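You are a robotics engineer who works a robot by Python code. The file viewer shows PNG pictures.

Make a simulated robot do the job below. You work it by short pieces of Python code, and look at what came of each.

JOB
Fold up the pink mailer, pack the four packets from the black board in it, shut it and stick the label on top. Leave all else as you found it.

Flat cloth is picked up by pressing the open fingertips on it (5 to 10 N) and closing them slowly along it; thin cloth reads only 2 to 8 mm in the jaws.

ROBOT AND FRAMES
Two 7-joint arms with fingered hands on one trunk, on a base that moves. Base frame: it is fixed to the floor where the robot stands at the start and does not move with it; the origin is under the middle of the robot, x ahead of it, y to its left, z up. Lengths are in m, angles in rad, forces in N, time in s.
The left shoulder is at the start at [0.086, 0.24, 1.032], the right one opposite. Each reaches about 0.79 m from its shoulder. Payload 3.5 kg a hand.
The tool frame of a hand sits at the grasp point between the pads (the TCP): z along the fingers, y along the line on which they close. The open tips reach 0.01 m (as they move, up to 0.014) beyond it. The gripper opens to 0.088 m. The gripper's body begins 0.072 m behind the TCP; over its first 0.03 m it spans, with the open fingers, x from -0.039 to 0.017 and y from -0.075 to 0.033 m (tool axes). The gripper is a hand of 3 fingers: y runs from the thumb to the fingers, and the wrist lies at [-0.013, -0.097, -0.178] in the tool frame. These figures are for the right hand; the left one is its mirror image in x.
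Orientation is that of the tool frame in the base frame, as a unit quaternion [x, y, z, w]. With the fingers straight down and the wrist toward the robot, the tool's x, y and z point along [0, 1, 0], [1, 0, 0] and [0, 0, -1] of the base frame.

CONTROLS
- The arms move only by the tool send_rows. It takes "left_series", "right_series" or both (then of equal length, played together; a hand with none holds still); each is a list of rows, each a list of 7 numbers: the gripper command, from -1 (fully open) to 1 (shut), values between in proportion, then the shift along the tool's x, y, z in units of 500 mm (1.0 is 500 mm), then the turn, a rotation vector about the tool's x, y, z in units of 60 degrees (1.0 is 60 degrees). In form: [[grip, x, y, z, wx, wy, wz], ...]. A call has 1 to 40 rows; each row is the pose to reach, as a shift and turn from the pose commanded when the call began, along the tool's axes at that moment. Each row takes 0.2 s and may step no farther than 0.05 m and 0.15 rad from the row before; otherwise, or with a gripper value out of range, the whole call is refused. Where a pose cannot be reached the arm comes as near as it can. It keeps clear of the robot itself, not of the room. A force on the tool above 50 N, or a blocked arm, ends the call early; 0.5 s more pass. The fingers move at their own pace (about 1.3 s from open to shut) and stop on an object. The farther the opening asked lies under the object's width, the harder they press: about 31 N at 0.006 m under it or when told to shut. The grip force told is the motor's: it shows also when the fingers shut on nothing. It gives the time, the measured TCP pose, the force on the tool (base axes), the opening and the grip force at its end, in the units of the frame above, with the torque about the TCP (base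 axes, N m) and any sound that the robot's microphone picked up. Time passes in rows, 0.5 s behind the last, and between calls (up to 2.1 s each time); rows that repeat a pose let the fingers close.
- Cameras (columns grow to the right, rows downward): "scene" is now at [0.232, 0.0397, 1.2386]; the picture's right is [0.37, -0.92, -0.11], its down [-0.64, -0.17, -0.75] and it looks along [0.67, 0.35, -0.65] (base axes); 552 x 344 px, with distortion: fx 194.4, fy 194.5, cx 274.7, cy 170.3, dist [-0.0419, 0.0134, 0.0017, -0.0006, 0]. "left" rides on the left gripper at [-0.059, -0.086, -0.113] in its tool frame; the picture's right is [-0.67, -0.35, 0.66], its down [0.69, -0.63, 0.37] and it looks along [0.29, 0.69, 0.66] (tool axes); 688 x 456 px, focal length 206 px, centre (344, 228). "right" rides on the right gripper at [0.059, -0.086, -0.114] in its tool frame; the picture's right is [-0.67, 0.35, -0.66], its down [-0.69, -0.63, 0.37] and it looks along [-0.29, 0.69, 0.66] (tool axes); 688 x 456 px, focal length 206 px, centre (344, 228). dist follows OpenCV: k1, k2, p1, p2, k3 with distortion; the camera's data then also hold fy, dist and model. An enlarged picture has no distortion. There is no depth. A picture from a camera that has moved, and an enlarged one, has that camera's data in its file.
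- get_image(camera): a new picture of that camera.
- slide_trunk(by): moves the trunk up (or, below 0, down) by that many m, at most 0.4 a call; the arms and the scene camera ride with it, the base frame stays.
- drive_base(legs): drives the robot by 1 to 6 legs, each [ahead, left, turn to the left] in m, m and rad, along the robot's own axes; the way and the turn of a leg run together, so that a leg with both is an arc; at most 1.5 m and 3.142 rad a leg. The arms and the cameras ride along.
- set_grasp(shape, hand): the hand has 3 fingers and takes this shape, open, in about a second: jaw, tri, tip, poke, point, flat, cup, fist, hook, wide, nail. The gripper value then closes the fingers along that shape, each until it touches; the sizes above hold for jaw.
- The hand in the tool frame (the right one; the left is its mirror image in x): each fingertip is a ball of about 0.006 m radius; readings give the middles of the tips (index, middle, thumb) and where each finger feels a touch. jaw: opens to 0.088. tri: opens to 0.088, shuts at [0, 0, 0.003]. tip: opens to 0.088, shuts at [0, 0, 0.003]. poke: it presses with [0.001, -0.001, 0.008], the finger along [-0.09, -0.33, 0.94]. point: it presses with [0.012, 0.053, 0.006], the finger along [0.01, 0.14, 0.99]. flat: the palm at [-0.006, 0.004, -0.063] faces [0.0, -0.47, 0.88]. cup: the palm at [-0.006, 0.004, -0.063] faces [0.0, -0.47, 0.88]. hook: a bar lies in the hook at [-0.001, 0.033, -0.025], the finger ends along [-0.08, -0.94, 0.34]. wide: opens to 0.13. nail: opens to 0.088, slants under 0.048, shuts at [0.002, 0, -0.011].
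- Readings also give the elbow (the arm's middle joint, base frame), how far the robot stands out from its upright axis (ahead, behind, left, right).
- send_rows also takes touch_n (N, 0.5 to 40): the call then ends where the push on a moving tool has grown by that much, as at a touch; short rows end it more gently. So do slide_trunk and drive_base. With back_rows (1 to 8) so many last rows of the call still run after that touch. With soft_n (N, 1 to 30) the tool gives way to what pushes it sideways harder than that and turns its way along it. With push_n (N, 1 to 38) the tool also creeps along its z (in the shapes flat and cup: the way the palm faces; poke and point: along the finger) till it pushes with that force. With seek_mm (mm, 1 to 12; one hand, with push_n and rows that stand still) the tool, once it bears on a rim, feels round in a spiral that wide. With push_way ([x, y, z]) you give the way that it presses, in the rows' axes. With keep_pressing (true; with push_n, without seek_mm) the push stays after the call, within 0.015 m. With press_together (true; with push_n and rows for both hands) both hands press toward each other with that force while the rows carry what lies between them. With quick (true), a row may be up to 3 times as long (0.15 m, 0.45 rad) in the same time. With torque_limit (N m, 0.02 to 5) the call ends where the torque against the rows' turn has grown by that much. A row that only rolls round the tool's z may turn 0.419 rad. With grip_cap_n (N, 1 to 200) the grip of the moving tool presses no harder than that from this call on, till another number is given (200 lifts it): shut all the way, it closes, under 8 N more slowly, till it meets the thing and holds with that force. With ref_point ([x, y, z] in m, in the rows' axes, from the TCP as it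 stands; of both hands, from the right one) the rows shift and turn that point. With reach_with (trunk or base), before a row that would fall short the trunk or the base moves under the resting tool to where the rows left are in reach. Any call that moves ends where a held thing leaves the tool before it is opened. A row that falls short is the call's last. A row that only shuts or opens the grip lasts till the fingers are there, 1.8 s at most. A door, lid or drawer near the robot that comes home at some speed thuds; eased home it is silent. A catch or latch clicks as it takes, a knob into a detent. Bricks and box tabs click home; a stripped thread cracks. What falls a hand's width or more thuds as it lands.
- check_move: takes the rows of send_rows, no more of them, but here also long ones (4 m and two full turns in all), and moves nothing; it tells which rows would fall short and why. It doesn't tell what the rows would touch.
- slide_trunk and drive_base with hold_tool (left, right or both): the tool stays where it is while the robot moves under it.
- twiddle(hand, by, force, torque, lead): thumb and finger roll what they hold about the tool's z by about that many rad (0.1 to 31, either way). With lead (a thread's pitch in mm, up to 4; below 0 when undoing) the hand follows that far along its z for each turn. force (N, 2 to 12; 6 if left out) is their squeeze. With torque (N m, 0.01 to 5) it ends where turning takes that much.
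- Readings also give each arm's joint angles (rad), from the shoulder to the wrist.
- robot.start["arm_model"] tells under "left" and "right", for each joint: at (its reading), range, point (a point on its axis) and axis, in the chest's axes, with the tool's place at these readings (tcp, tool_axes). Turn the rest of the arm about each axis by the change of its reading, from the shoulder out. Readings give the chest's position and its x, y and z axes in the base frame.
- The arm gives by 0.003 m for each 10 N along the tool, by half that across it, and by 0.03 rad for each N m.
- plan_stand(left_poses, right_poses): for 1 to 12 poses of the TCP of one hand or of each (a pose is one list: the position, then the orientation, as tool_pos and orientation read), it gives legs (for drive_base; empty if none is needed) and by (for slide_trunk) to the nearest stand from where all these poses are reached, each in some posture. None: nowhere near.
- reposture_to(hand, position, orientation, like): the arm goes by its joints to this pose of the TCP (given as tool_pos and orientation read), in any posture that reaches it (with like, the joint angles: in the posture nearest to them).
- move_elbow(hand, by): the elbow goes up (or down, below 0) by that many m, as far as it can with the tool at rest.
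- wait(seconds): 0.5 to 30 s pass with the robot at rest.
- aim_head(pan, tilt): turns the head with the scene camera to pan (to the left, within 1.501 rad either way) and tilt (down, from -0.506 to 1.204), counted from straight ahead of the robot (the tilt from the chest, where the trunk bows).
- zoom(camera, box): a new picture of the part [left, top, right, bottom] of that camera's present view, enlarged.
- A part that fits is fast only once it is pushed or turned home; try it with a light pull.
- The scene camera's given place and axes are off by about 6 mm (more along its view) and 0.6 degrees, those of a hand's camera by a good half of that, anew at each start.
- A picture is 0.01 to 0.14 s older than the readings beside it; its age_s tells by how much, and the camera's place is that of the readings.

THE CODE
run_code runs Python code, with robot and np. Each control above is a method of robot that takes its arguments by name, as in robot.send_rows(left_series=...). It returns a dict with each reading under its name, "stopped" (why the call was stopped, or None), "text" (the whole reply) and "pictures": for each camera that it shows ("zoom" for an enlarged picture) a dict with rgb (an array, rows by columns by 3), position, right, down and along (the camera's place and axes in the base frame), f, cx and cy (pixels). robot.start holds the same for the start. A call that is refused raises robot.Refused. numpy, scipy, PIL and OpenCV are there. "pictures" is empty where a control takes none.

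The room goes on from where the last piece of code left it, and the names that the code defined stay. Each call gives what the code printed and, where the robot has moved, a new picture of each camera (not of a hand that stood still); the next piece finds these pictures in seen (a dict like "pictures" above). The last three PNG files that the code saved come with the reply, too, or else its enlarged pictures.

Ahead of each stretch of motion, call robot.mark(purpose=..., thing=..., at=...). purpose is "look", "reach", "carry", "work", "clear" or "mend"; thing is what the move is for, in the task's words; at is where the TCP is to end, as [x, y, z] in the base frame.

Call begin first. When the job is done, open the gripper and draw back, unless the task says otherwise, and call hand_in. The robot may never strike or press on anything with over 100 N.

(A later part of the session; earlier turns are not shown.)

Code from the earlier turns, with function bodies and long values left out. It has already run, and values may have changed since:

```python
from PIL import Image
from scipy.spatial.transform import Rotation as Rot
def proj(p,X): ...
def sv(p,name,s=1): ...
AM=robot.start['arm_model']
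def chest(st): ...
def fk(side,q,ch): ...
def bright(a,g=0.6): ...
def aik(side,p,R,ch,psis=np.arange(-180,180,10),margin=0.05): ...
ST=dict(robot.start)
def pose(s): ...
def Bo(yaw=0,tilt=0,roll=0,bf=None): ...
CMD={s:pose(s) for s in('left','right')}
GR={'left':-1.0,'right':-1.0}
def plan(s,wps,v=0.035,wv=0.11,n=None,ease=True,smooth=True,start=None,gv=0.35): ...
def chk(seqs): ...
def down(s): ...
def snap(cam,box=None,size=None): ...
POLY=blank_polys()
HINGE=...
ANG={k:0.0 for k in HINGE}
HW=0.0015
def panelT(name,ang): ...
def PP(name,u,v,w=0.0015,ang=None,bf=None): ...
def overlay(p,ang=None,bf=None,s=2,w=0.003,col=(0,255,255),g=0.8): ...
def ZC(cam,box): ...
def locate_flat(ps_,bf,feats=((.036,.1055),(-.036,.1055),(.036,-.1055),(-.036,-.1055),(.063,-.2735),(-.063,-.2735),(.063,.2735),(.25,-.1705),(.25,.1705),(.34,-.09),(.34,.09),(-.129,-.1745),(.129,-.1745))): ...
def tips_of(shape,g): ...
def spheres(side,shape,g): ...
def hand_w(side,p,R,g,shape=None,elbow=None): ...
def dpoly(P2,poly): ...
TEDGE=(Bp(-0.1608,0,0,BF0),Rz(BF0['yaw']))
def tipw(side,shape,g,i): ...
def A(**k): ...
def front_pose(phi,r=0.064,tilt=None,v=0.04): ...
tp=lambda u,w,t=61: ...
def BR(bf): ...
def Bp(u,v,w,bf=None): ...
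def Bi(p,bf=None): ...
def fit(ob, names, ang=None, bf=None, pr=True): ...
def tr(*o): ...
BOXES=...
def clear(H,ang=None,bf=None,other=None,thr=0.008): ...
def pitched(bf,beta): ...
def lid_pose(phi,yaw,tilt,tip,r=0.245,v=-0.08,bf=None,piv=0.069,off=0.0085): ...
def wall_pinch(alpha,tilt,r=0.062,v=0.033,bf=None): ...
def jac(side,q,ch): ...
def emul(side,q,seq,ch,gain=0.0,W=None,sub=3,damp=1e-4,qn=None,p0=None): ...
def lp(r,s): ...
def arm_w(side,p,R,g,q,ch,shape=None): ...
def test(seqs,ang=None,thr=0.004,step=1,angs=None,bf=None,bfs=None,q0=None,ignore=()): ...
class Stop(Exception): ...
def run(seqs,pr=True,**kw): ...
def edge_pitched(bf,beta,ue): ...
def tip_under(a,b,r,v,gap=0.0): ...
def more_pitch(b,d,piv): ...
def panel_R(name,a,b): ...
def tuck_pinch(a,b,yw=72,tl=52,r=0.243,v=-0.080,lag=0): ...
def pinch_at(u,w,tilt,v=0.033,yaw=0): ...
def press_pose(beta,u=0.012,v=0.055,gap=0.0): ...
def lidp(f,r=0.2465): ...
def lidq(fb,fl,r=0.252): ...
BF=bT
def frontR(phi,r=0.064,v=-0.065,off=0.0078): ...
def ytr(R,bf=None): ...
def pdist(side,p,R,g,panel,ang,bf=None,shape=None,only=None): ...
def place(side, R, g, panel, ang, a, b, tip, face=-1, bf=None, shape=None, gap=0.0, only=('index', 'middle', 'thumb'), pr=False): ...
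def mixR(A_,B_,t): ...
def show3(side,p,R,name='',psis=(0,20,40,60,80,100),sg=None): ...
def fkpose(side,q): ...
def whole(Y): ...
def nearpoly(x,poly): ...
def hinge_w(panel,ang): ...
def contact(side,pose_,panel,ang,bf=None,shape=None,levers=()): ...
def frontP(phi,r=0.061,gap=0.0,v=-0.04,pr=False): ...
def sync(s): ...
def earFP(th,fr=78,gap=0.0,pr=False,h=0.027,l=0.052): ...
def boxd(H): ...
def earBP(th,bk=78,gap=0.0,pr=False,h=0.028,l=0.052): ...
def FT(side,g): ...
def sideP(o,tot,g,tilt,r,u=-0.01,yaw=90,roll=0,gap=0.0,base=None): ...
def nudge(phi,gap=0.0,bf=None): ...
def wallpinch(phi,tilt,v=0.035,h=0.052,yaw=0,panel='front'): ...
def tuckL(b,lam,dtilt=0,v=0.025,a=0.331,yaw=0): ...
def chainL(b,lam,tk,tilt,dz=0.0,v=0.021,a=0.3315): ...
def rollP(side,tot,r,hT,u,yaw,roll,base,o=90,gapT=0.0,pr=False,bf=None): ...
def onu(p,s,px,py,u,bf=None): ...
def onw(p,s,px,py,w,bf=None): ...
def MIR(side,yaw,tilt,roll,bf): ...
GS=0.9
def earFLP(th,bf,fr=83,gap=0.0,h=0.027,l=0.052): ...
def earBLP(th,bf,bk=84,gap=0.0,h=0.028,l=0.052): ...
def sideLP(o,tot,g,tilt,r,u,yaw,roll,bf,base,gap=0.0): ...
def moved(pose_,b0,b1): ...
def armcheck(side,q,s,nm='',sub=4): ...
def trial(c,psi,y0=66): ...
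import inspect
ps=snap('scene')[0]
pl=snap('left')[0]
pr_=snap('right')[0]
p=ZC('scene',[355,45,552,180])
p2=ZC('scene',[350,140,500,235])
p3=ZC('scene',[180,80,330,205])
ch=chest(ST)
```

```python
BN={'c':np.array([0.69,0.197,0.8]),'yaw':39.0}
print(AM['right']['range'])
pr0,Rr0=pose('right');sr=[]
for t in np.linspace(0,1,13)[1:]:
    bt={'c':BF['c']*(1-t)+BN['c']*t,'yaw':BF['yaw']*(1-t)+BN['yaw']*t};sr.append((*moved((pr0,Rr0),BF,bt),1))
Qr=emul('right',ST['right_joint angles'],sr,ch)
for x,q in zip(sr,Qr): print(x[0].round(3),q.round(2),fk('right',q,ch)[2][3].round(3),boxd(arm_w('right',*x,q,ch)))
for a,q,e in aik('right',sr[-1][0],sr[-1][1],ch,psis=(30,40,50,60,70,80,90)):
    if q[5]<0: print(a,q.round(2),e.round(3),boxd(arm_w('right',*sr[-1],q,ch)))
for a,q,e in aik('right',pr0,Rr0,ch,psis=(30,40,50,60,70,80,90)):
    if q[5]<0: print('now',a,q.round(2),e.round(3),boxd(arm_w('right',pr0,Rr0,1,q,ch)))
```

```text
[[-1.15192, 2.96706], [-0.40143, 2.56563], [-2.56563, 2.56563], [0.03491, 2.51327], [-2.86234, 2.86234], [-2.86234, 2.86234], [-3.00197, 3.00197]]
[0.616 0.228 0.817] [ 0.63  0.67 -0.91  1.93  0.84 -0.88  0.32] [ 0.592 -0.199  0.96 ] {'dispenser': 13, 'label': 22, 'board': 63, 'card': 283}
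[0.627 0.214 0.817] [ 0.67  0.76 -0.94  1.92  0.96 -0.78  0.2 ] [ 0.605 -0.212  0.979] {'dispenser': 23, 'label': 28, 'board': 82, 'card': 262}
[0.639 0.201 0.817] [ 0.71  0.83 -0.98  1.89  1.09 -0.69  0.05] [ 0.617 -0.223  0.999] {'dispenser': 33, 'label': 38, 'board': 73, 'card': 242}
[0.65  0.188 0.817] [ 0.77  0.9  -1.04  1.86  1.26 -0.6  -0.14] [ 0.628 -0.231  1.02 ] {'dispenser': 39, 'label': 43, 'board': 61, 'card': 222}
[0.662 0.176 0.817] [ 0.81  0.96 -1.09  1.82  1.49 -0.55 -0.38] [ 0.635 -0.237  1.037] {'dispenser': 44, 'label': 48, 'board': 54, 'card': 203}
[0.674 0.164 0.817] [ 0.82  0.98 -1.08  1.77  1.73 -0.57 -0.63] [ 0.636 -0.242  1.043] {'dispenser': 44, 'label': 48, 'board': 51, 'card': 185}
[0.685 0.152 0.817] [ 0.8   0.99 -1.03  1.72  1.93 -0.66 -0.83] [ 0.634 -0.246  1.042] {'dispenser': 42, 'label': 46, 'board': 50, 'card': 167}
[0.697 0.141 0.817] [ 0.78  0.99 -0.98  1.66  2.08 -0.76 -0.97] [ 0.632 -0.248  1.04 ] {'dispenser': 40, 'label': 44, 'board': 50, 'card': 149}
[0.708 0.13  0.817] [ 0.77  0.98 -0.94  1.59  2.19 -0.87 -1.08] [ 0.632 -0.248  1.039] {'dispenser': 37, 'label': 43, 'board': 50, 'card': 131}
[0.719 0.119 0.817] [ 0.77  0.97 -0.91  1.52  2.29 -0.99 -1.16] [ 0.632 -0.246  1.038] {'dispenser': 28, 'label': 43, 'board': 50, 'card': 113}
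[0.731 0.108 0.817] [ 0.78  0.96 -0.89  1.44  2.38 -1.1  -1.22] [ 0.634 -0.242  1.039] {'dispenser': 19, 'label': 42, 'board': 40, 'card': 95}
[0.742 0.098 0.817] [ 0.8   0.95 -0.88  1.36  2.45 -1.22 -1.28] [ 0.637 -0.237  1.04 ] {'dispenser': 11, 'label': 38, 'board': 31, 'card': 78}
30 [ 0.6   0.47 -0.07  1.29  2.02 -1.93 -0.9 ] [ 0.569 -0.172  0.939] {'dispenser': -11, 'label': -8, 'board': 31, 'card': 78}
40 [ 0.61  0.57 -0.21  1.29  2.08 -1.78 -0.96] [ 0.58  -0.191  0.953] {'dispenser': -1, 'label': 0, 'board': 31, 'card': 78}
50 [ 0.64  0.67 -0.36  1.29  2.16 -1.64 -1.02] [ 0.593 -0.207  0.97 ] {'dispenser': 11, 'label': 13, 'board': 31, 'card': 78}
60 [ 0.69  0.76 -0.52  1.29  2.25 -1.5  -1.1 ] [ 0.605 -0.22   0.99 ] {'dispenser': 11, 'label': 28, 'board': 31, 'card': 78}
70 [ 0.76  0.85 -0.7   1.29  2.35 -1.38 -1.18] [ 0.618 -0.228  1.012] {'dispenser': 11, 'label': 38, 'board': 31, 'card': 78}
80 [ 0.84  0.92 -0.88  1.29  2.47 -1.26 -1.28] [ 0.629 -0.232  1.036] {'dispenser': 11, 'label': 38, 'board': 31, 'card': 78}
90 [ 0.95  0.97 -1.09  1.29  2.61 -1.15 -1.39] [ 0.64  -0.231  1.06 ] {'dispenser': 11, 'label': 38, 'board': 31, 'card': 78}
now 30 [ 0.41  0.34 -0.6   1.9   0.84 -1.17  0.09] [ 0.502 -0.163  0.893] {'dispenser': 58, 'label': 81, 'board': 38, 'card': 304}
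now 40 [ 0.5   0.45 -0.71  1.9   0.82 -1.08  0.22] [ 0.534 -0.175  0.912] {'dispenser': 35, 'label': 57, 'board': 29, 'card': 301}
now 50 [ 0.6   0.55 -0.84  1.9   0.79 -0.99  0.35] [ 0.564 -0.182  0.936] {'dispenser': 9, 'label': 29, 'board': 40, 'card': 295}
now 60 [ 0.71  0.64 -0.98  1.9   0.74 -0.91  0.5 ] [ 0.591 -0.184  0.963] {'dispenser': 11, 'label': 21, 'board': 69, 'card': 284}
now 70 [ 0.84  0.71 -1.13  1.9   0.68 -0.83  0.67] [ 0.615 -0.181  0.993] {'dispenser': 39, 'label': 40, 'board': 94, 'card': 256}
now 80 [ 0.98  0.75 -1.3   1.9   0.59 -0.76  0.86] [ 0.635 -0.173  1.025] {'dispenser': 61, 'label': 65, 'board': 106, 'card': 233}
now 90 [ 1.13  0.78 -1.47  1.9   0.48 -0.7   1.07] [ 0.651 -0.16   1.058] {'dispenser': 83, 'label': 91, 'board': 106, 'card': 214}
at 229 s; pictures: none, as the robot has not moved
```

```python
pL,RL=CMD['left'];pR,RR=CMD['right']
x1=chainL(87,0,-3,-6,dz=0.001);x2=chainL(85,-18,-2,-10,dz=0.001)
print(pL,x1[0],x2[0], PP('tuck',0.3315,0.021,HW))
sL=plan('left',[x1,x2],v=0.03)
back=BR(BF)@np.array([-1.,0,0])
sL+=[(x2[0]+back*0.004+[0,0,0.001],x2[1],0.65),(x2[0]+back*0.014+[0,0,0.004],x2[1],0.3)]
GRs=GR['left'];GR['left']=0.3
sL+=plan('left',[(x2[0]+back*0.03+[0,0,0.025],x2[1],0.1),(x2[0]+back*0.05+[0,0,0.055],Bo(1,-3,0),0.1)],start=sL[-1][:2],v=0.025,ease=False)
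GR['left']=GRs
pm=pose('right')[0]
pR1=pm+np.array([0,0.0006,-0.002])
sR=plan('right',[(pR1,RR,1)],n=4)
print(len(sL)); Q=test({'left':sL},ang=A(back=85,lid=-6),ignore=('tuck',))
chk({'left':sL,'right':sR})
```

```text
[0.659  0.3713 1.06  ] [0.7111 0.3724 1.0674] [0.7756 0.3727 1.0522] [0.6563 0.3721 1.0594]
11
near: {}
  left n 11 end q [ 1.53  0.61 -0.78  1.33  1.68 -1.78  1.01] elbow [0.39 0.48 1.18] limit margin 0.78 j 2 max dq 0.22 elb zmin 1.15
check: 11 every row is in reach
left fingertips at the last pose, as now bent (base frame): [[0.731, 0.367, 1.104], [0.731, 0.381, 1.103], [0.721, 0.372, 1.105]]
right fingertips at the last pose, as now bent (base frame): [[0.601, 0.247, 0.815], [0.614, 0.248, 0.819], [0.606, 0.23, 0.813]]
at 229 s; pictures: scene
```

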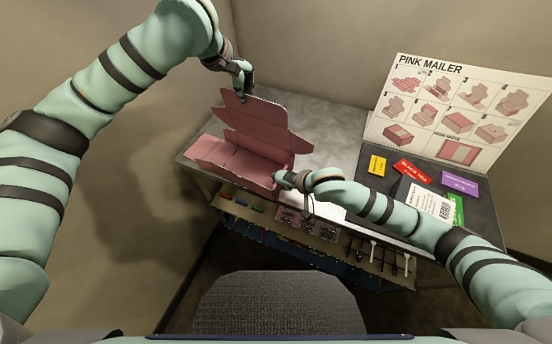

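```python
sR=plan('right',[(pR+np.array([0,-0.0018,0.012]),RR,1)],n=4)
robot.mark(purpose='work',thing='lid of the pink mailer',at=x2[0].tolist())
r=run({'left':sL,'right':sR},grip_cap_n=200)
print(ST['right_force'],ST['right_tool_pos'],ST['right_fingertips'])
```

```text
t 231.7 stopped: None
  left [0.7263, 0.3729, 1.1077] F [0.8, -0.1, 0.1] M [-0.02, 0.02, 0.02] w 0.0385 0.1 elb [0.3931, 0.4848, 1.1764] q [1.53, 0.62, -0.78, 1.35, 1.68, -1.77, 1.03]
  right [0.6044, 0.2403, 0.8185] F [-0.7, -1.3, 10.1] M [-0.15, 0.11, -0.1] w 0.0042 31.0 elb [0.5799, -0.1866, 0.9411] q [0.59, 0.6, -0.88, 1.98, 0.73, -1.0, 0.44]
  | right_touch: [[0.0049, 0.003, 0.0018], [-0.0085, 0.004, 0.0024], [-0.0021, -0.0061, 0.0015]]
  | left joints allow a turn about the tool's z of: [1.222, -1.745]
  | right joints allow a turn about the tool's z of: [1.222, -5.585]
  | stops so far: 1
  !! off right [ 0.0007 -0.0023  0.0068] 0.004
[-0.7, -1.3, 10.1] [0.6044, 0.2403, 0.8185] [[0.0052, 0.0043, 0.0028], [-0.0076, 0.007, 0.0014], [-0.0021, -0.0093, 0.0018]]
at 232 s; pictures: scene, right, left
```

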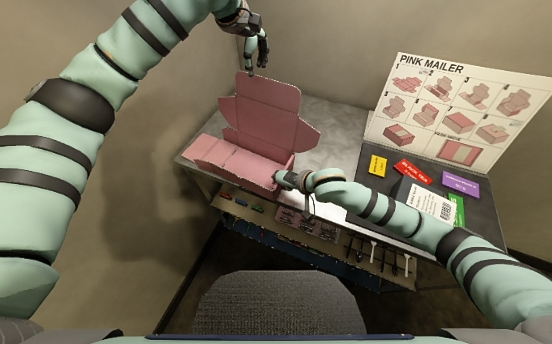

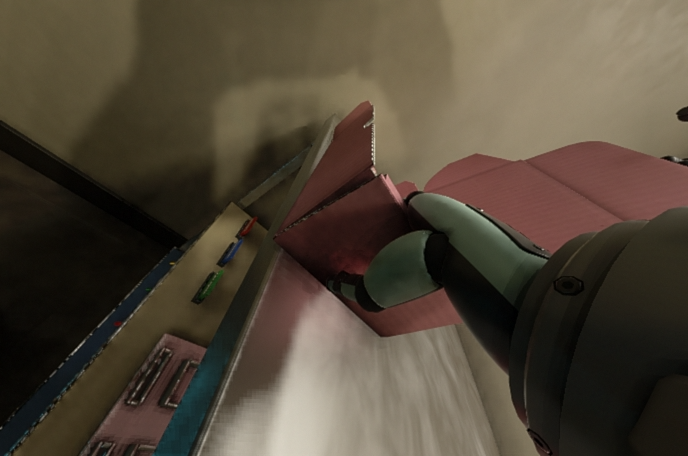

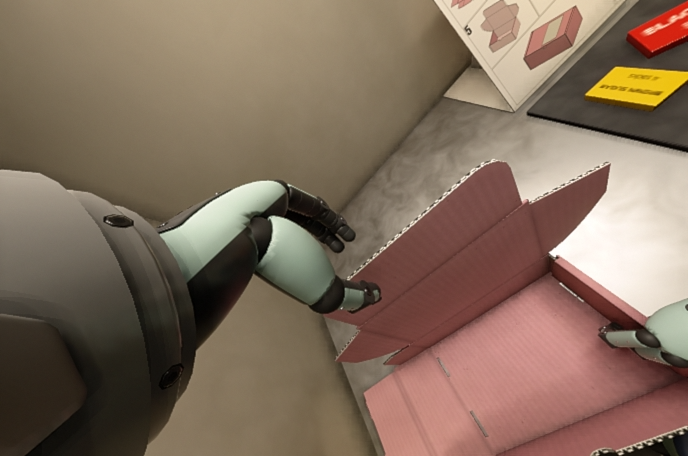

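```python
ANG.update(lid=-7,back=86,front=82,tuck=-2)
p3=ZC('scene',[180,65,340,205]); Image.fromarray(overlay(p3,s=2)).save('box.png')
p4=ZC('left',[330,140,688,456]); Image.fromarray(overlay(p4,s=2)).save('boxl.png')
p5=ZC('right',[250,80,480,350]); Image.fromarray(overlay(p5,s=2,w=0.0)).save('boxr.png')
```

```text
at 232 s; pictures: box.png, boxl.png, boxr.png
```

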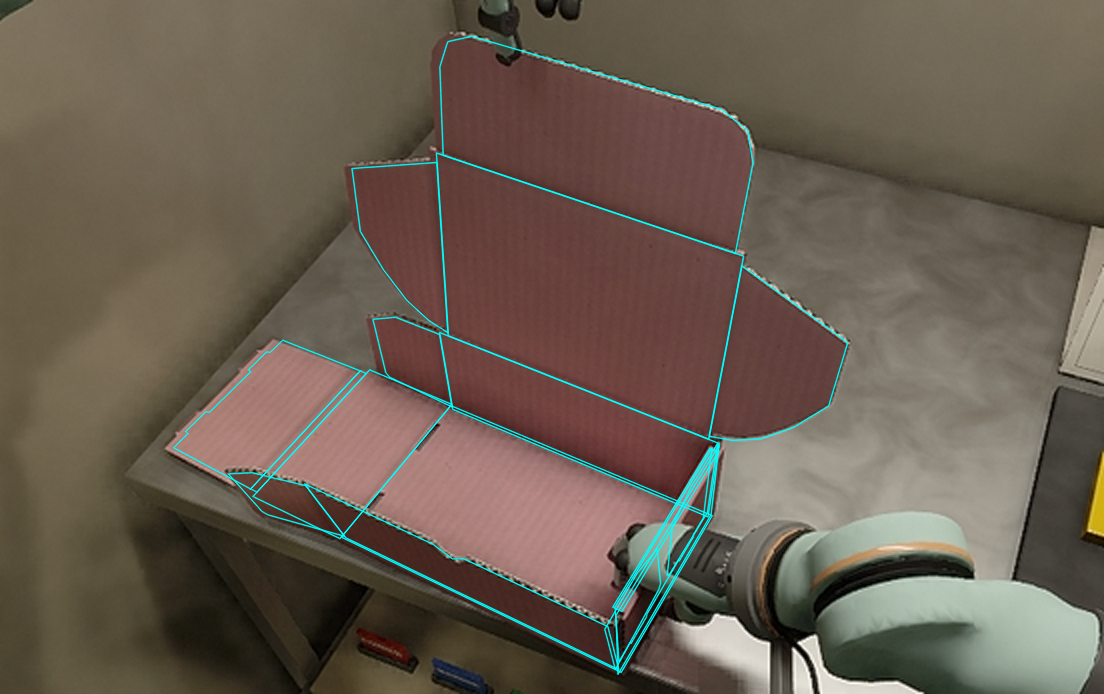

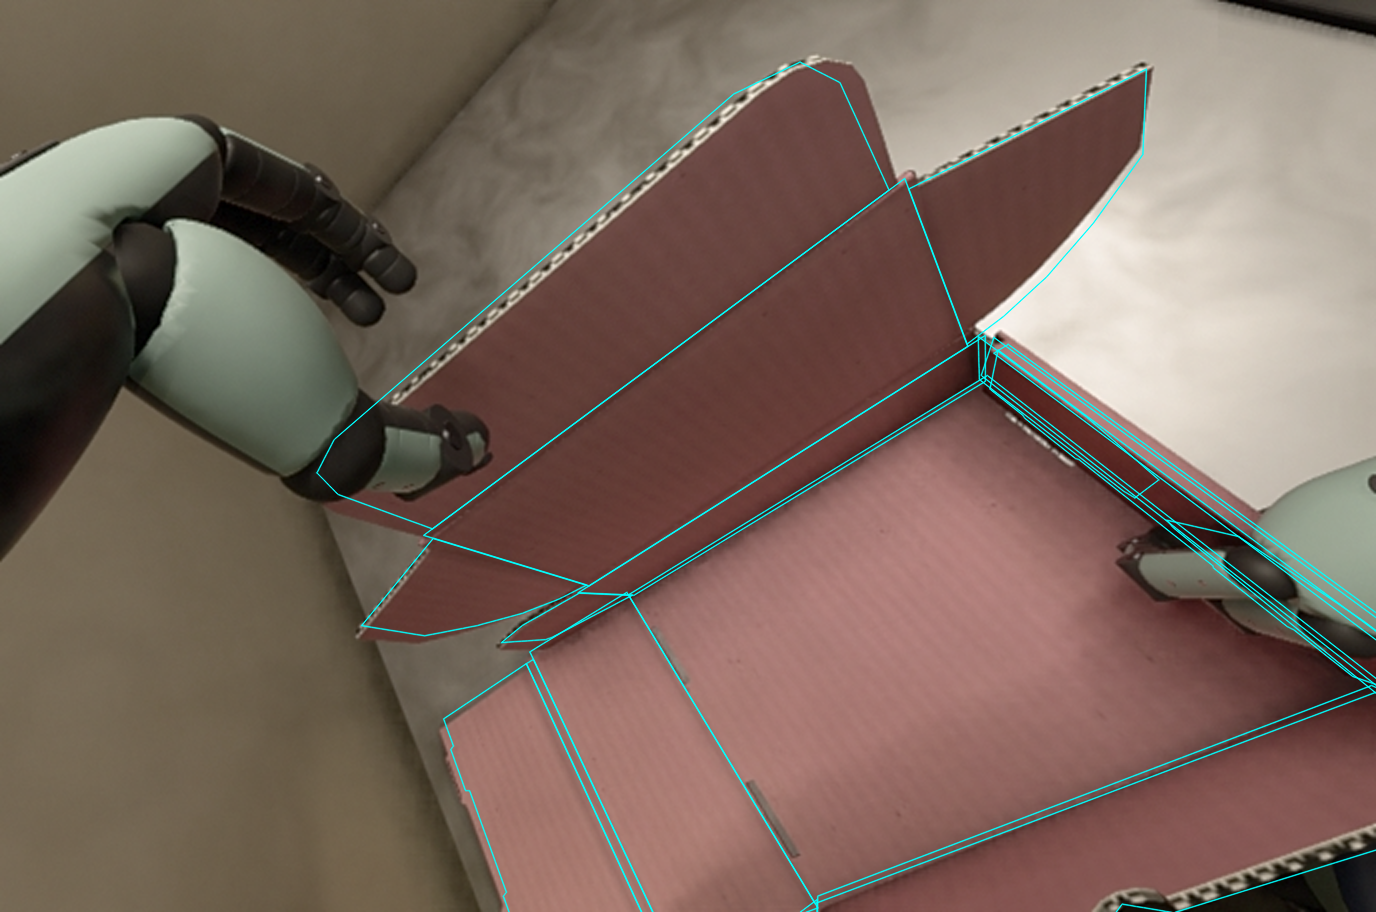

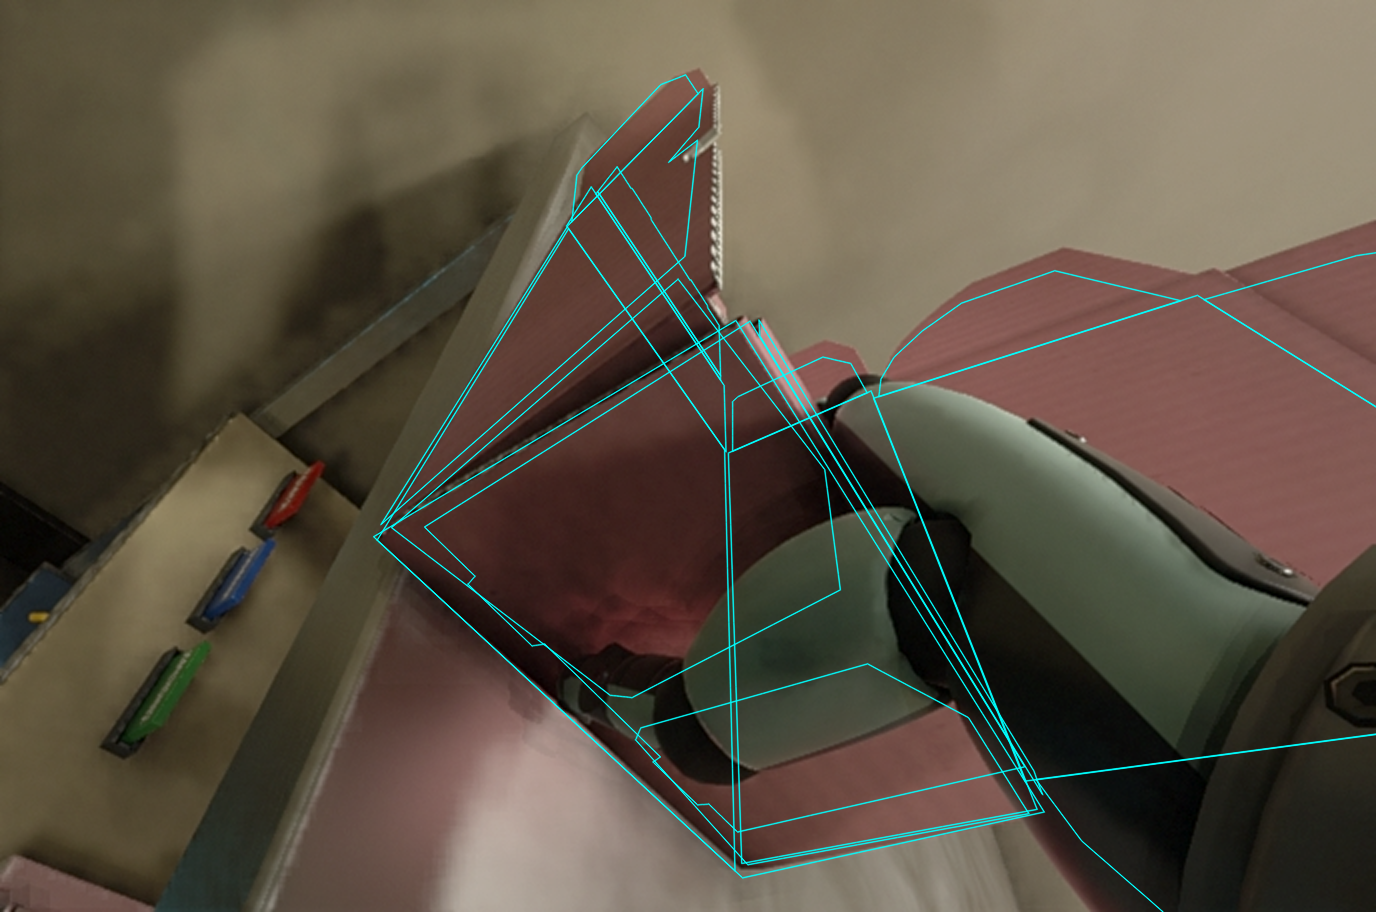

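```python
p4=ZC('left',[560,240,688,370]); sv(bright(p4['rgb'],0.6),'slot.png',2)
p5=ZC('left',[570,270,630,320]); sv(bright(p5['rgb'],0.6),'slot2.png',2)
p3=ZC('scene',[255,140,315,200]); sv(bright(p3['rgb'],0.6),'slot3.png',2)
print(proj(seen['left'] if 'left' in seen else pl,np.array([Bp(u,-0.1055,0.003) for u in(0.024,0.048,-0.024,-0.048)])))
```

```text
[[578.2743 300.8579]
 [559.4551 285.6831]
 [623.1489 337.0428]
 [650.1954 358.8518]]
at 232 s; pictures: slot.png, slot2.png, slot3.png
```

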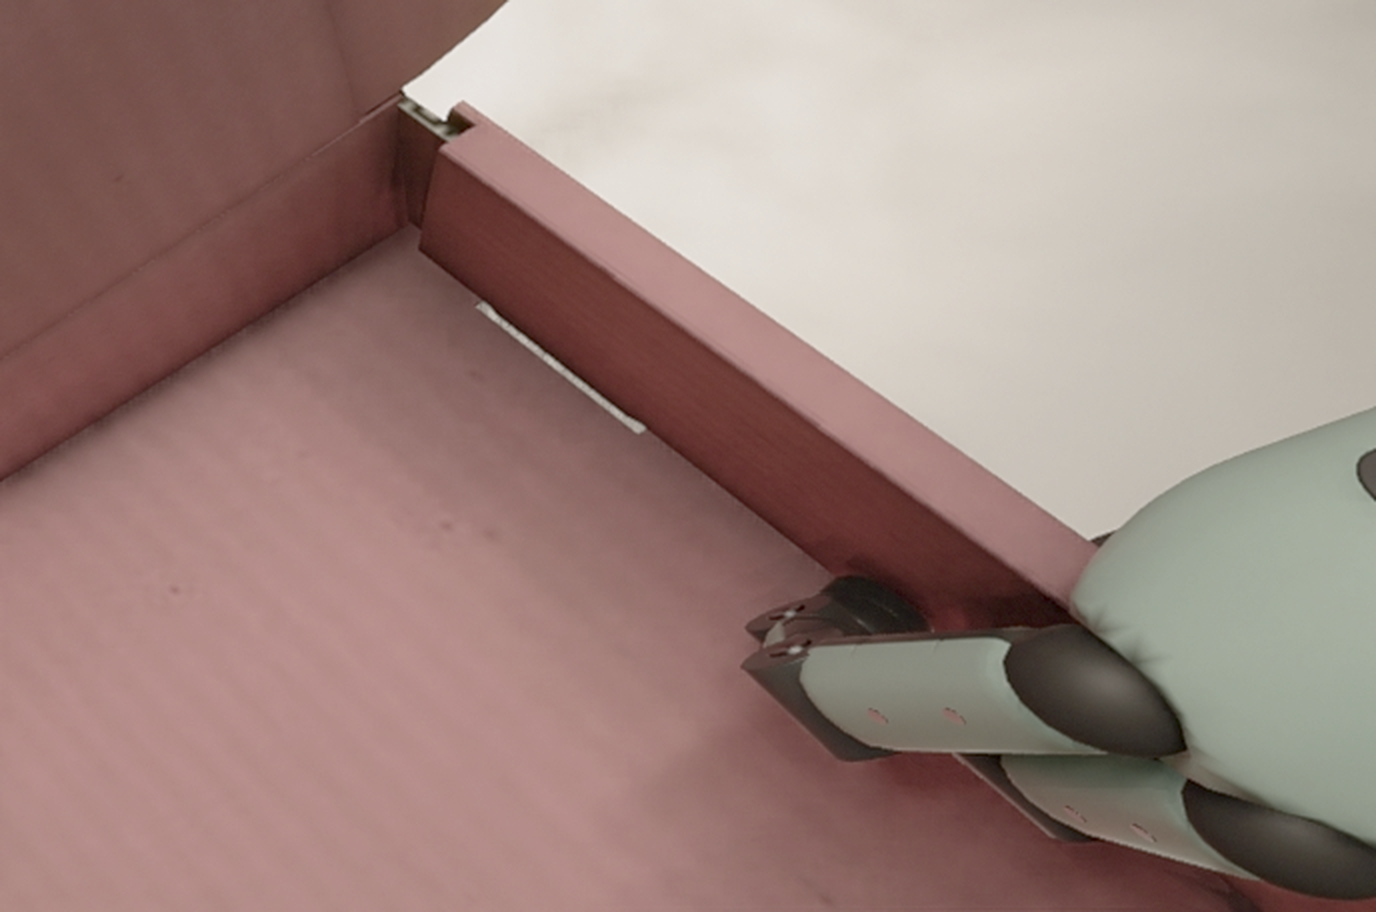

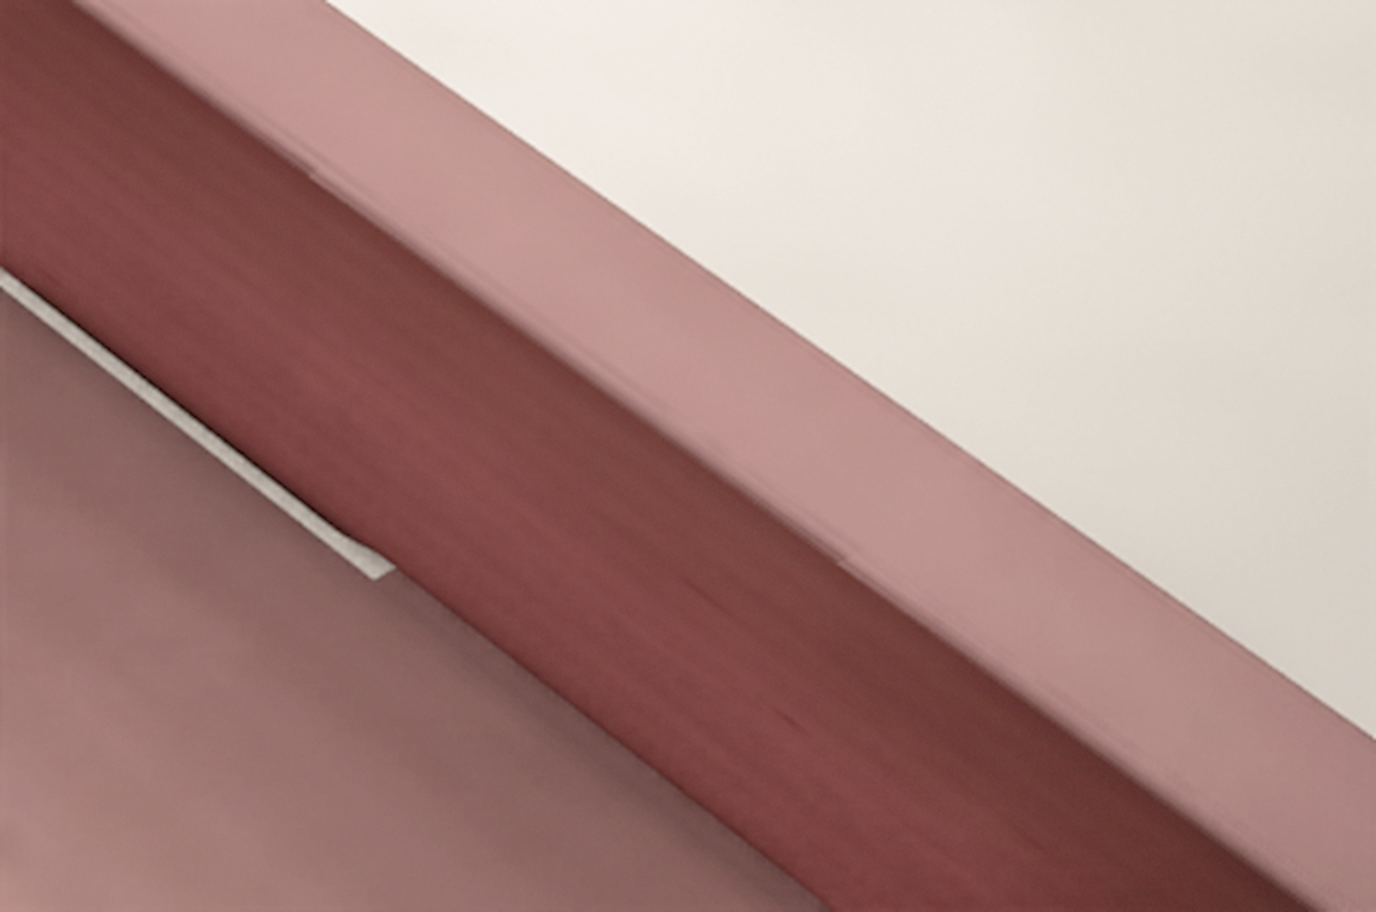

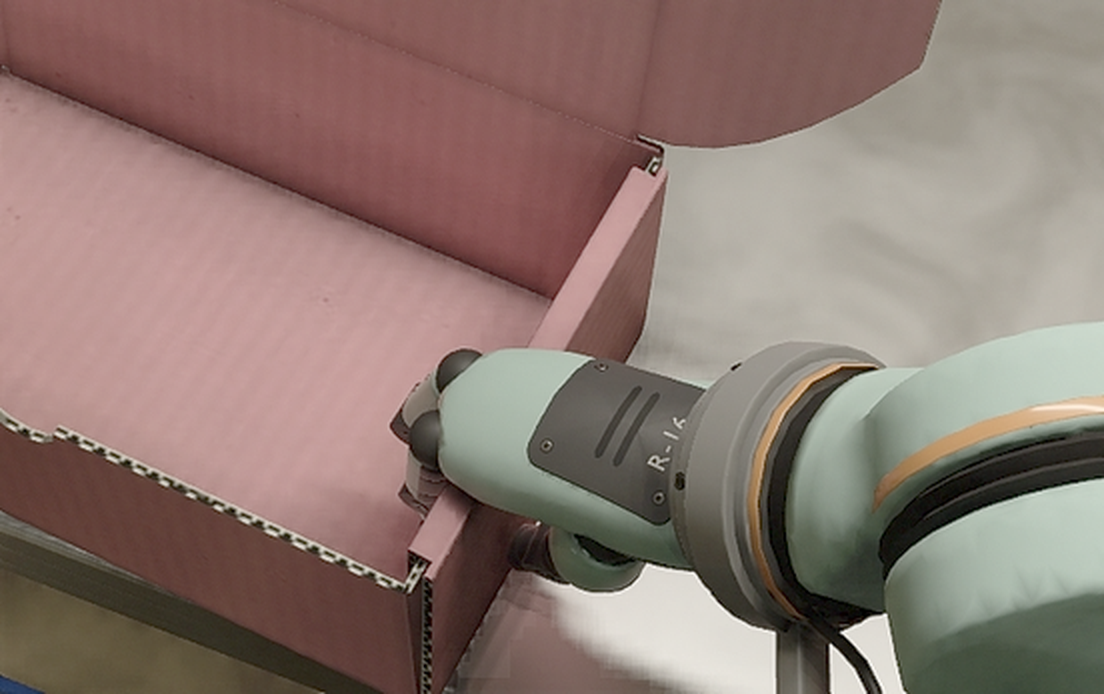

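```python
BN={'c':np.array([0.688,0.2,0.8]),'yaw':39.0}
ch=chest(ST)
pm,Rm=pose('right');p_free=pm+[0,0,0.0008]
N=18
x=np.arange(1,N+1)/N;ts=x*x*(3-2*x)
bts=[BF]+[{'c':BF['c']*(1-t)+BN['c']*t,'yaw':BF['yaw']*(1-t)+BN['yaw']*t} for t in ts]
sR=[(p_free,CMD['right'][1],1)]+[(*moved((p_free,CMD['right'][1]),BF,b),1) for b in bts[1:]]
sR+=[(sR[-1][0]+[0,0,-0.005],sR[-1][1],1),(sR[-1][0]+[0,0,-0.009],sR[-1][1],1)];bts+=[BN,BN]
pe=earFLP(-10,BN,gap=0.012);p0,R0=CMD['left']
print(Bi(pe[0],BN))
stage=(Bp(-0.12,0.185,0.065,BN),mixR(R0,pe[1],0.92),GS)
sL=plan('left',[(p0+[-0.05,0.0,0.0],mixR(R0,pe[1],0.05),0.4),(np.array([0.59,0.345,1.02]),mixR(R0,pe[1],0.35),GS),(np.array([0.52,0.30,0.92]),mixR(R0,pe[1],0.7),GS),stage],n=len(sR))
print(stage[0],max(np.linalg.norm(np.diff([x[0] for x in sL],axis=0),axis=1)),max(np.linalg.norm(Rot.from_matrix(a[1]@b[1].T).as_rotvec()) for a,b in zip(sL[:-1],sL[1:])))
Q=test({'left':sL,'right':sR},bfs=bts,thr=0.012,ignore=('r:index','r:middle','r:thumb','r:palm'))
armcheck('left',np.array(ST['left_joint angles']),sL)
chk({'left':sL,'right':sR});
```

```text
[-0.1061  0.1624  0.0237]
[0.4783 0.2683 0.865 ] 0.02435654311588292 0.06800556109615011
near: {'r:forearm-dispenser': (6, 0), 'l:forearm-wall': (12, 8), 'r:cam-dispenser': (13, 19)}
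  left n 21 end q [ 0.24  0.89 -0.61  2.23  1.6  -0.76 -0.82] elbow [0.1  0.5  0.97] limit margin 0.22 j 4 max dq 0.17 elb zmin 0.97
  right n 21 end q [ 0.79  0.96 -0.89  1.38  2.44 -1.19 -1.29] elbow [ 0.64 -0.24  1.04] limit margin 0.41 j 5 max dq 0.26 elb zmin 0.94
    [ 0.23  0.88 -0.59  2.22  1.62 -0.77 -0.85] elb [0.1  0.5  0.96] margin 0.24 4 wall (np.float64(0.011), 'forearm', 8) table 0.19 dq 0.17
check: 21 every row is in reach
left fingertips at the last pose, as now bent (base frame): [[0.486, 0.242, 0.874], [0.498, 0.248, 0.879], [0.47, 0.287, 0.853]]
right fingertips at the last pose, as now bent (base frame): [[0.734, 0.101, 0.812], [0.744, 0.11, 0.816], [0.749, 0.093, 0.81]]
at 232 s; pictures: scene
```

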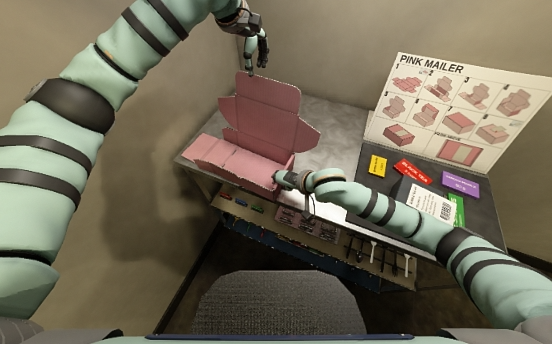

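```python
for w1,w2,w3,m in [((-0.05,-0.01,0),(0.59,0.31,1.03),(0.52,0.27,0.93),(0.05,0.35,0.7)),((-0.05,-0.02,0),(0.60,0.29,1.03),(0.53,0.26,0.93),(0.03,0.25,0.6)),((-0.05,-0.02,0),(0.60,0.31,1.0),(0.53,0.28,0.92),(0.0,0.15,0.5))]:
    sL=plan('left',[(p0+w1,mixR(R0,pe[1],m[0]),0.4),(np.array(w2),mixR(R0,pe[1],m[1]),GS),(np.array(w3),mixR(R0,pe[1],m[2]),GS),stage],n=len(sR))
    print(w2,w3,m)
    Q=test({'left':sL,'right':sR},bfs=bts,thr=0.02,ignore=('r:',))
    armcheck('left',np.array(ST['left_joint angles']),sL)
```

```text
(0.59, 0.31, 1.03) (0.52, 0.27, 0.93) (0.05, 0.35, 0.7)
near: {'l:index2-tuck': (16, 0), 'l:middle2-tuck': (15, 0), 'l:middle2-earFL': (18, 19)}
  left n 21 end q [ 0.34  0.99 -0.74  2.24  1.58 -0.59 -0.83] elbow [0.11 0.52 0.99] limit margin 0.16 j 4 max dq 0.23 elb zmin 0.98
  right n 21 end q [ 0.79  0.96 -0.89  1.38  2.44 -1.19 -1.29] elbow [ 0.64 -0.24  1.04] limit margin 0.41 j 5 max dq 0.26 elb zmin 0.94
    [ 0.33  0.98 -0.72  2.22  1.61 -0.61 -0.86] elb [0.11 0.52 0.99] margin 0.17 4 wall (np.float64(0.022), 'forearm', 19) table 0.19 dq 0.23
(0.6, 0.29, 1.03) (0.53, 0.26, 0.93) (0.03, 0.25, 0.6)
near: {'l:index2-tuck': (16, 0), 'l:middle2-tuck': (15, 0), 'l:forearm-wall': (-13, 20), 'l:middle2-earFL': (17, 18), 'l:elbow-wall': (-4, 20)}
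  left n 21 end q [ 0.62  1.16 -1.1   2.25  1.49 -0.26 -0.8 ] elbow [0.14 0.56 1.05] limit margin 0.15 j 4 max dq 0.27 elb zmin 1.0
  right n 21 end q [ 0.79  0.96 -0.89  1.38  2.44 -1.19 -1.29] elbow [ 0.64 -0.24  1.04] limit margin 0.41 j 5 max dq 0.26 elb zmin 0.94
    [ 0.6   1.15 -1.08  2.23  1.56 -0.28 -0.87] elb [0.14 0.56 1.05] margin 0.16 4 wall (np.float64(-0.012), 'forearm', 20) table 0.19 dq 0.3
(0.6, 0.31, 1.0) (0.53, 0.28, 0.92) (0.0, 0.15, 0.5)
near: {'l:index2-tuck': (15, 0), 'l:middle2-tuck': (15, 0), 'l:forearm-wall': (-21, 20), 'l:middle2-earFL': (14, 16), 'l:elbow-wall': (-12, 20), 'l:thumb2-earFL': (19, 17)}
  left n 21 end q [ 0.79  1.21 -1.3   2.25  1.33 -0.11 -0.66] elbow [0.16 0.57 1.08] limit margin 0.16 j 4 max dq 0.24 elb zmin 1.01
  right n 21 end q [ 0.79  0.96 -0.89  1.38  2.44 -1.19 -1.29] elbow [ 0.64 -0.24  1.04] limit margin 0.41 j 5 max dq 0.26 elb zmin 0.94
    [ 0.84  1.21 -1.37  2.24  1.41 -0.07 -0.76] elb [0.17 0.57 1.09] margin 0.17 4 wall (np.float64(-0.023), 'forearm', 20) table 0.19 dq 0.26
at 232 s; pictures: none, as the robot has not moved
```

```python
def wallmin(side,q,s):
    Q=emul(side,q,s,ch,sub=2);lo,hi=np.array(AM[side]['range']).T;m=np.minimum(Q-lo,hi-Q).min();W=[]
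    for x,qq in zip(s,Q):
        n,P,r=arm_w(side,*x,qq,ch);T=(P-TEDGE[0])@TEDGE[1];W.append((0.33-T[:,1]-r).min())
    return min(W),m,Q
res=[]
stage=(Bp(-0.112,0.175,0.06,BN),mixR(R0,pe[1],0.95),GS)
for y2 in(0.29,0.31,0.33):
  for z2 in (1.0,1.04):
    for m in((0.05,0.35,0.7),(0.1,0.45,0.8),(0.15,0.55,0.85),(0.2,0.65,0.9)):
        s=plan('left',[(p0+(-0.05,-0.01,0),mixR(R0,pe[1],m[0]),0.4),(np.array((0.59,y2,z2)),mixR(R0,pe[1],m[1]),GS),(np.array((0.52,0.5*(y2+0.255),0.5*(z2+0.85))),mixR(R0,pe[1],m[2]),GS),stage],n=len(sR))
        w,mm,Q=wallmin('left',np.array(ST['left_joint angles']),s);res.append((w,mm,y2,z2,m,s,Q[-1]))
res.sort(key=lambda x:-x[0])
for x in res[:6]: print(round(x[0],3),round(x[1],2),x[2:5],x[6].round(2))
sL=res[0][5]
Q=test({'left':sL,'right':sR},bfs=bts,thr=0.02,ignore=('r:',))
```

```text
0.03 0.25 (0.29, 1.0, (0.15, 0.55, 0.85)) [ 0.26  0.83 -0.59  2.16  1.68 -0.81 -0.92]
0.03 0.28 (0.29, 1.0, (0.2, 0.65, 0.9)) [ 0.21  0.75 -0.52  2.15  1.68 -0.91 -0.91]
0.029 0.21 (0.29, 1.04, (0.15, 0.55, 0.85)) [ 0.22  0.77 -0.53  2.15  1.68 -0.89 -0.91]
0.029 0.24 (0.29, 1.04, (0.2, 0.65, 0.9)) [ 0.18  0.71 -0.48  2.15  1.68 -0.98 -0.9 ]
0.028 0.19 (0.29, 1.04, (0.1, 0.45, 0.8)) [ 0.26  0.83 -0.6   2.16  1.68 -0.8  -0.93]
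0.026 0.22 (0.29, 1.0, (0.1, 0.45, 0.8)) [ 0.32  0.9  -0.69  2.16  1.68 -0.69 -0.94]
near: {'l:index2-tuck': (16, 0), 'l:middle2-tuck': (15, 0), 'l:middle2-earFL': (9, 19), 'l:thumb2-earFL': (12, 19)}
  left n 21 end q [ 0.26  0.83 -0.61  2.17  1.66 -0.8  -0.91] elbow [0.11 0.49 0.96] limit margin 0.23 j 4 max dq 0.18 elb zmin 0.96
  right n 21 end q [ 0.79  0.96 -0.89  1.38  2.44 -1.19 -1.29] elbow [ 0.64 -0.24  1.04] limit margin 0.41 j 5 max dq 0.26 elb zmin 0.94
at 232 s; pictures: none, as the robot has not moved
```

```python
stage=(Bp(-0.119,0.175,0.058,BN),mixR(R0,pe[1],0.96),GS);m=(0.2,0.62,0.88);y2,z2=0.295,1.005
sL=plan('left',[(p0+(-0.05,-0.01,0),mixR(R0,pe[1],m[0]),0.4),(np.array((0.59,y2,z2)),mixR(R0,pe[1],m[1]),GS),(np.array((0.515,0.5*(y2+0.255),0.5*(z2+0.85))),mixR(R0,pe[1],m[2]),GS),stage],n=len(sR))
print(wallmin('left',np.array(ST['left_joint angles']),sL)[:2])
Q=test({'left':sL,'right':sR},bfs=bts,thr=0.02,ignore=('r:',))
robot.mark(purpose='carry',thing='pink mailer',at=sR[-1][0].tolist())
r=run({'left':sL,'right':sR})
BF_old=BF;BF=dict(BN)
p3=ZC('scene',[230,70,400,225]); Image.fromarray(overlay(p3,s=2)).save('box.png')
```

```text
(np.float64(0.028817019159531103), np.float64(0.25163455232259313))
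near: {'l:index2-tuck': (16, 0), 'l:middle2-tuck': (16, 0), 'l:middle2-earFL': (15, 19), 'l:thumb2-earFL': (19, 19)}
  left n 21 end q [ 0.2   0.76 -0.54  2.18  1.66 -0.9  -0.92] elbow [0.1  0.47 0.94] limit margin 0.24 j 4 max dq 0.19 elb zmin 0.94
  right n 21 end q [ 0.79  0.96 -0.89  1.38  2.44 -1.19 -1.29] elbow [ 0.64 -0.24  1.04] limit margin 0.41 j 5 max dq 0.26 elb zmin 0.94
t 236.4 stopped: None
  left [0.4849, 0.258, 0.8604] F [0.2, 0.3, 0.2] M [-0.01, 0.01, -0.01] w 0.005 0.1 elb [0.1014, 0.4715, 0.9384] q [0.19, 0.74, -0.53, 2.18, 1.66, -0.92, -0.89]
  right [0.7423, 0.0995, 0.818] F [-0.4, 0.9, 8.5] M [-0.2, 0.05, -0.05] w 0.0058 31.1 elb [0.6374, -0.2397, 1.0414] q [0.79, 0.97, -0.88, 1.4, 2.43, -1.2, -1.27]
  | right_touch: [[0.0055, 0.0034, 0.0017], [-0.0091, 0.0048, 0.0014], [-0.0001, -0.0057, 0.0018]]
  | left joints allow a turn about the tool's z of: [5.236, -1.396]
  | right joints allow a turn about the tool's z of: [0.698, -3.142]
  | stops so far: 1
  !! off right [ 0.0015 -0.001   0.0077] 0.011
at 236 s; pictures: scene, right, left, box.png
```

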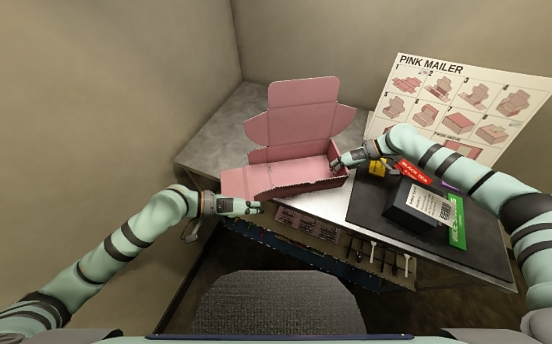

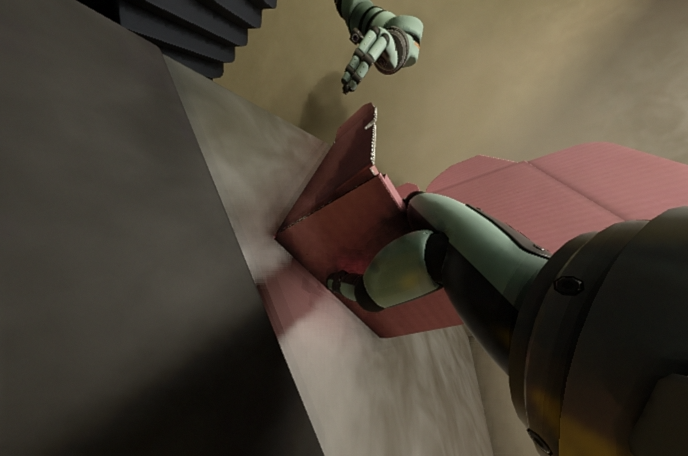

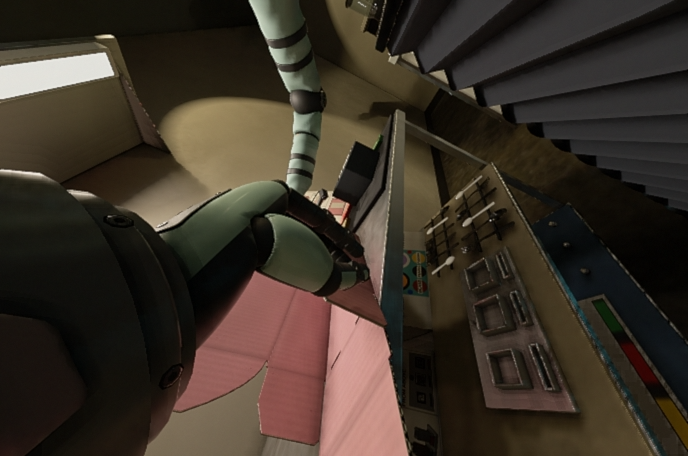

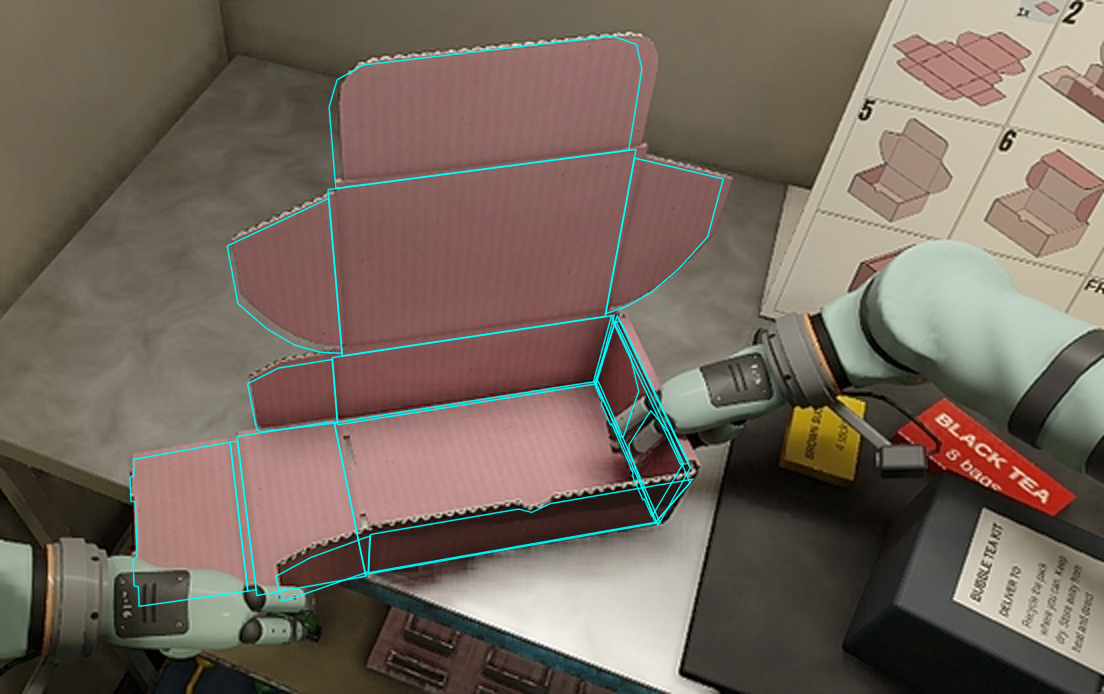

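```python
ANG.update(front=85)
pa=ZC('scene',[210,130,300,215]); sv(bright(pa['rgb'],0.7),'a.png',2)
pb=ZC('left',[230,250,450,456]); sv(bright(pb['rgb'],0.7),'b.png',2)
pc=ZC('right',[260,60,440,260]); sv(bright(pc['rgb'],0.6),'c.png',2)
for nm,p in(('a',pa),('b',pb),('c',pc)):
    print(nm,p['rgb'].shape)
    for k,u,v,w in[('inL',0.0635,0.2735,0.003),('outL',0.0705,0.191,0.003),('outL',0.0705,0.112,0.003),('earBL',0.129,0.1745,0.003),('earBL',0.0715,0.171,0.003),('earFL',-0.129,0.1745,0.003),('front',-0.147,0.1095,0.003),('base',0.048,0.1055,0.003),('base',0.024,0.1055,0.003)]:
        print('  ',k,u,v,((proj(p,PP(k,u,v,w))[0]+.5)*2-.5).round(0))
```

```text
a (347, 552, 3)
   inL 0.0635 0.2735 [273. 344.]
   outL 0.0705 0.191 [466. 302.]
   outL 0.0705 0.112 [646. 273.]
   earBL 0.129 0.1745 [485. 204.]
   earBL 0.0715 0.171 [511. 293.]
   earFL -0.129 0.1745 [536. 553.]
   front -0.147 0.1095 [711. 473.]
   base 0.048 0.1055 [669. 312.]
   base 0.024 0.1055 [679. 358.]
b (456, 688, 3)
   inL 0.0635 0.2735 [ 568. 1992.]
   outL 0.0705 0.191 [608. 994.]
   outL 0.0705 0.112 [629. 602.]
   earBL 0.129 0.1745 [351. 832.]
   earBL 0.0715 0.171 [611. 867.]
   earFL -0.129 0.1745 [653. 231.]
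   front -0.147 0.1095 [573.  72.]
   base 0.048 0.1055 [661. 523.]
   base 0.024 0.1055 [695. 461.]
c (456, 688, 3)
   inL 0.0635 0.2735 [808. 520.]
   outL 0.0705 0.191 [815. 600.]
   outL 0.0705 0.112 [817. 689.]
   earBL 0.129 0.1745 [940. 559.]
   earBL 0.0715 0.171 [817. 620.]
   earFL -0.129 0.1745 [737. 210.]
   front -0.147 0.1095 [795. 222.]
   base 0.048 0.1055 [788. 655.]
   base 0.024 0.1055 [754. 607.]
at 236 s; pictures: a.png, b.png, c.png
```

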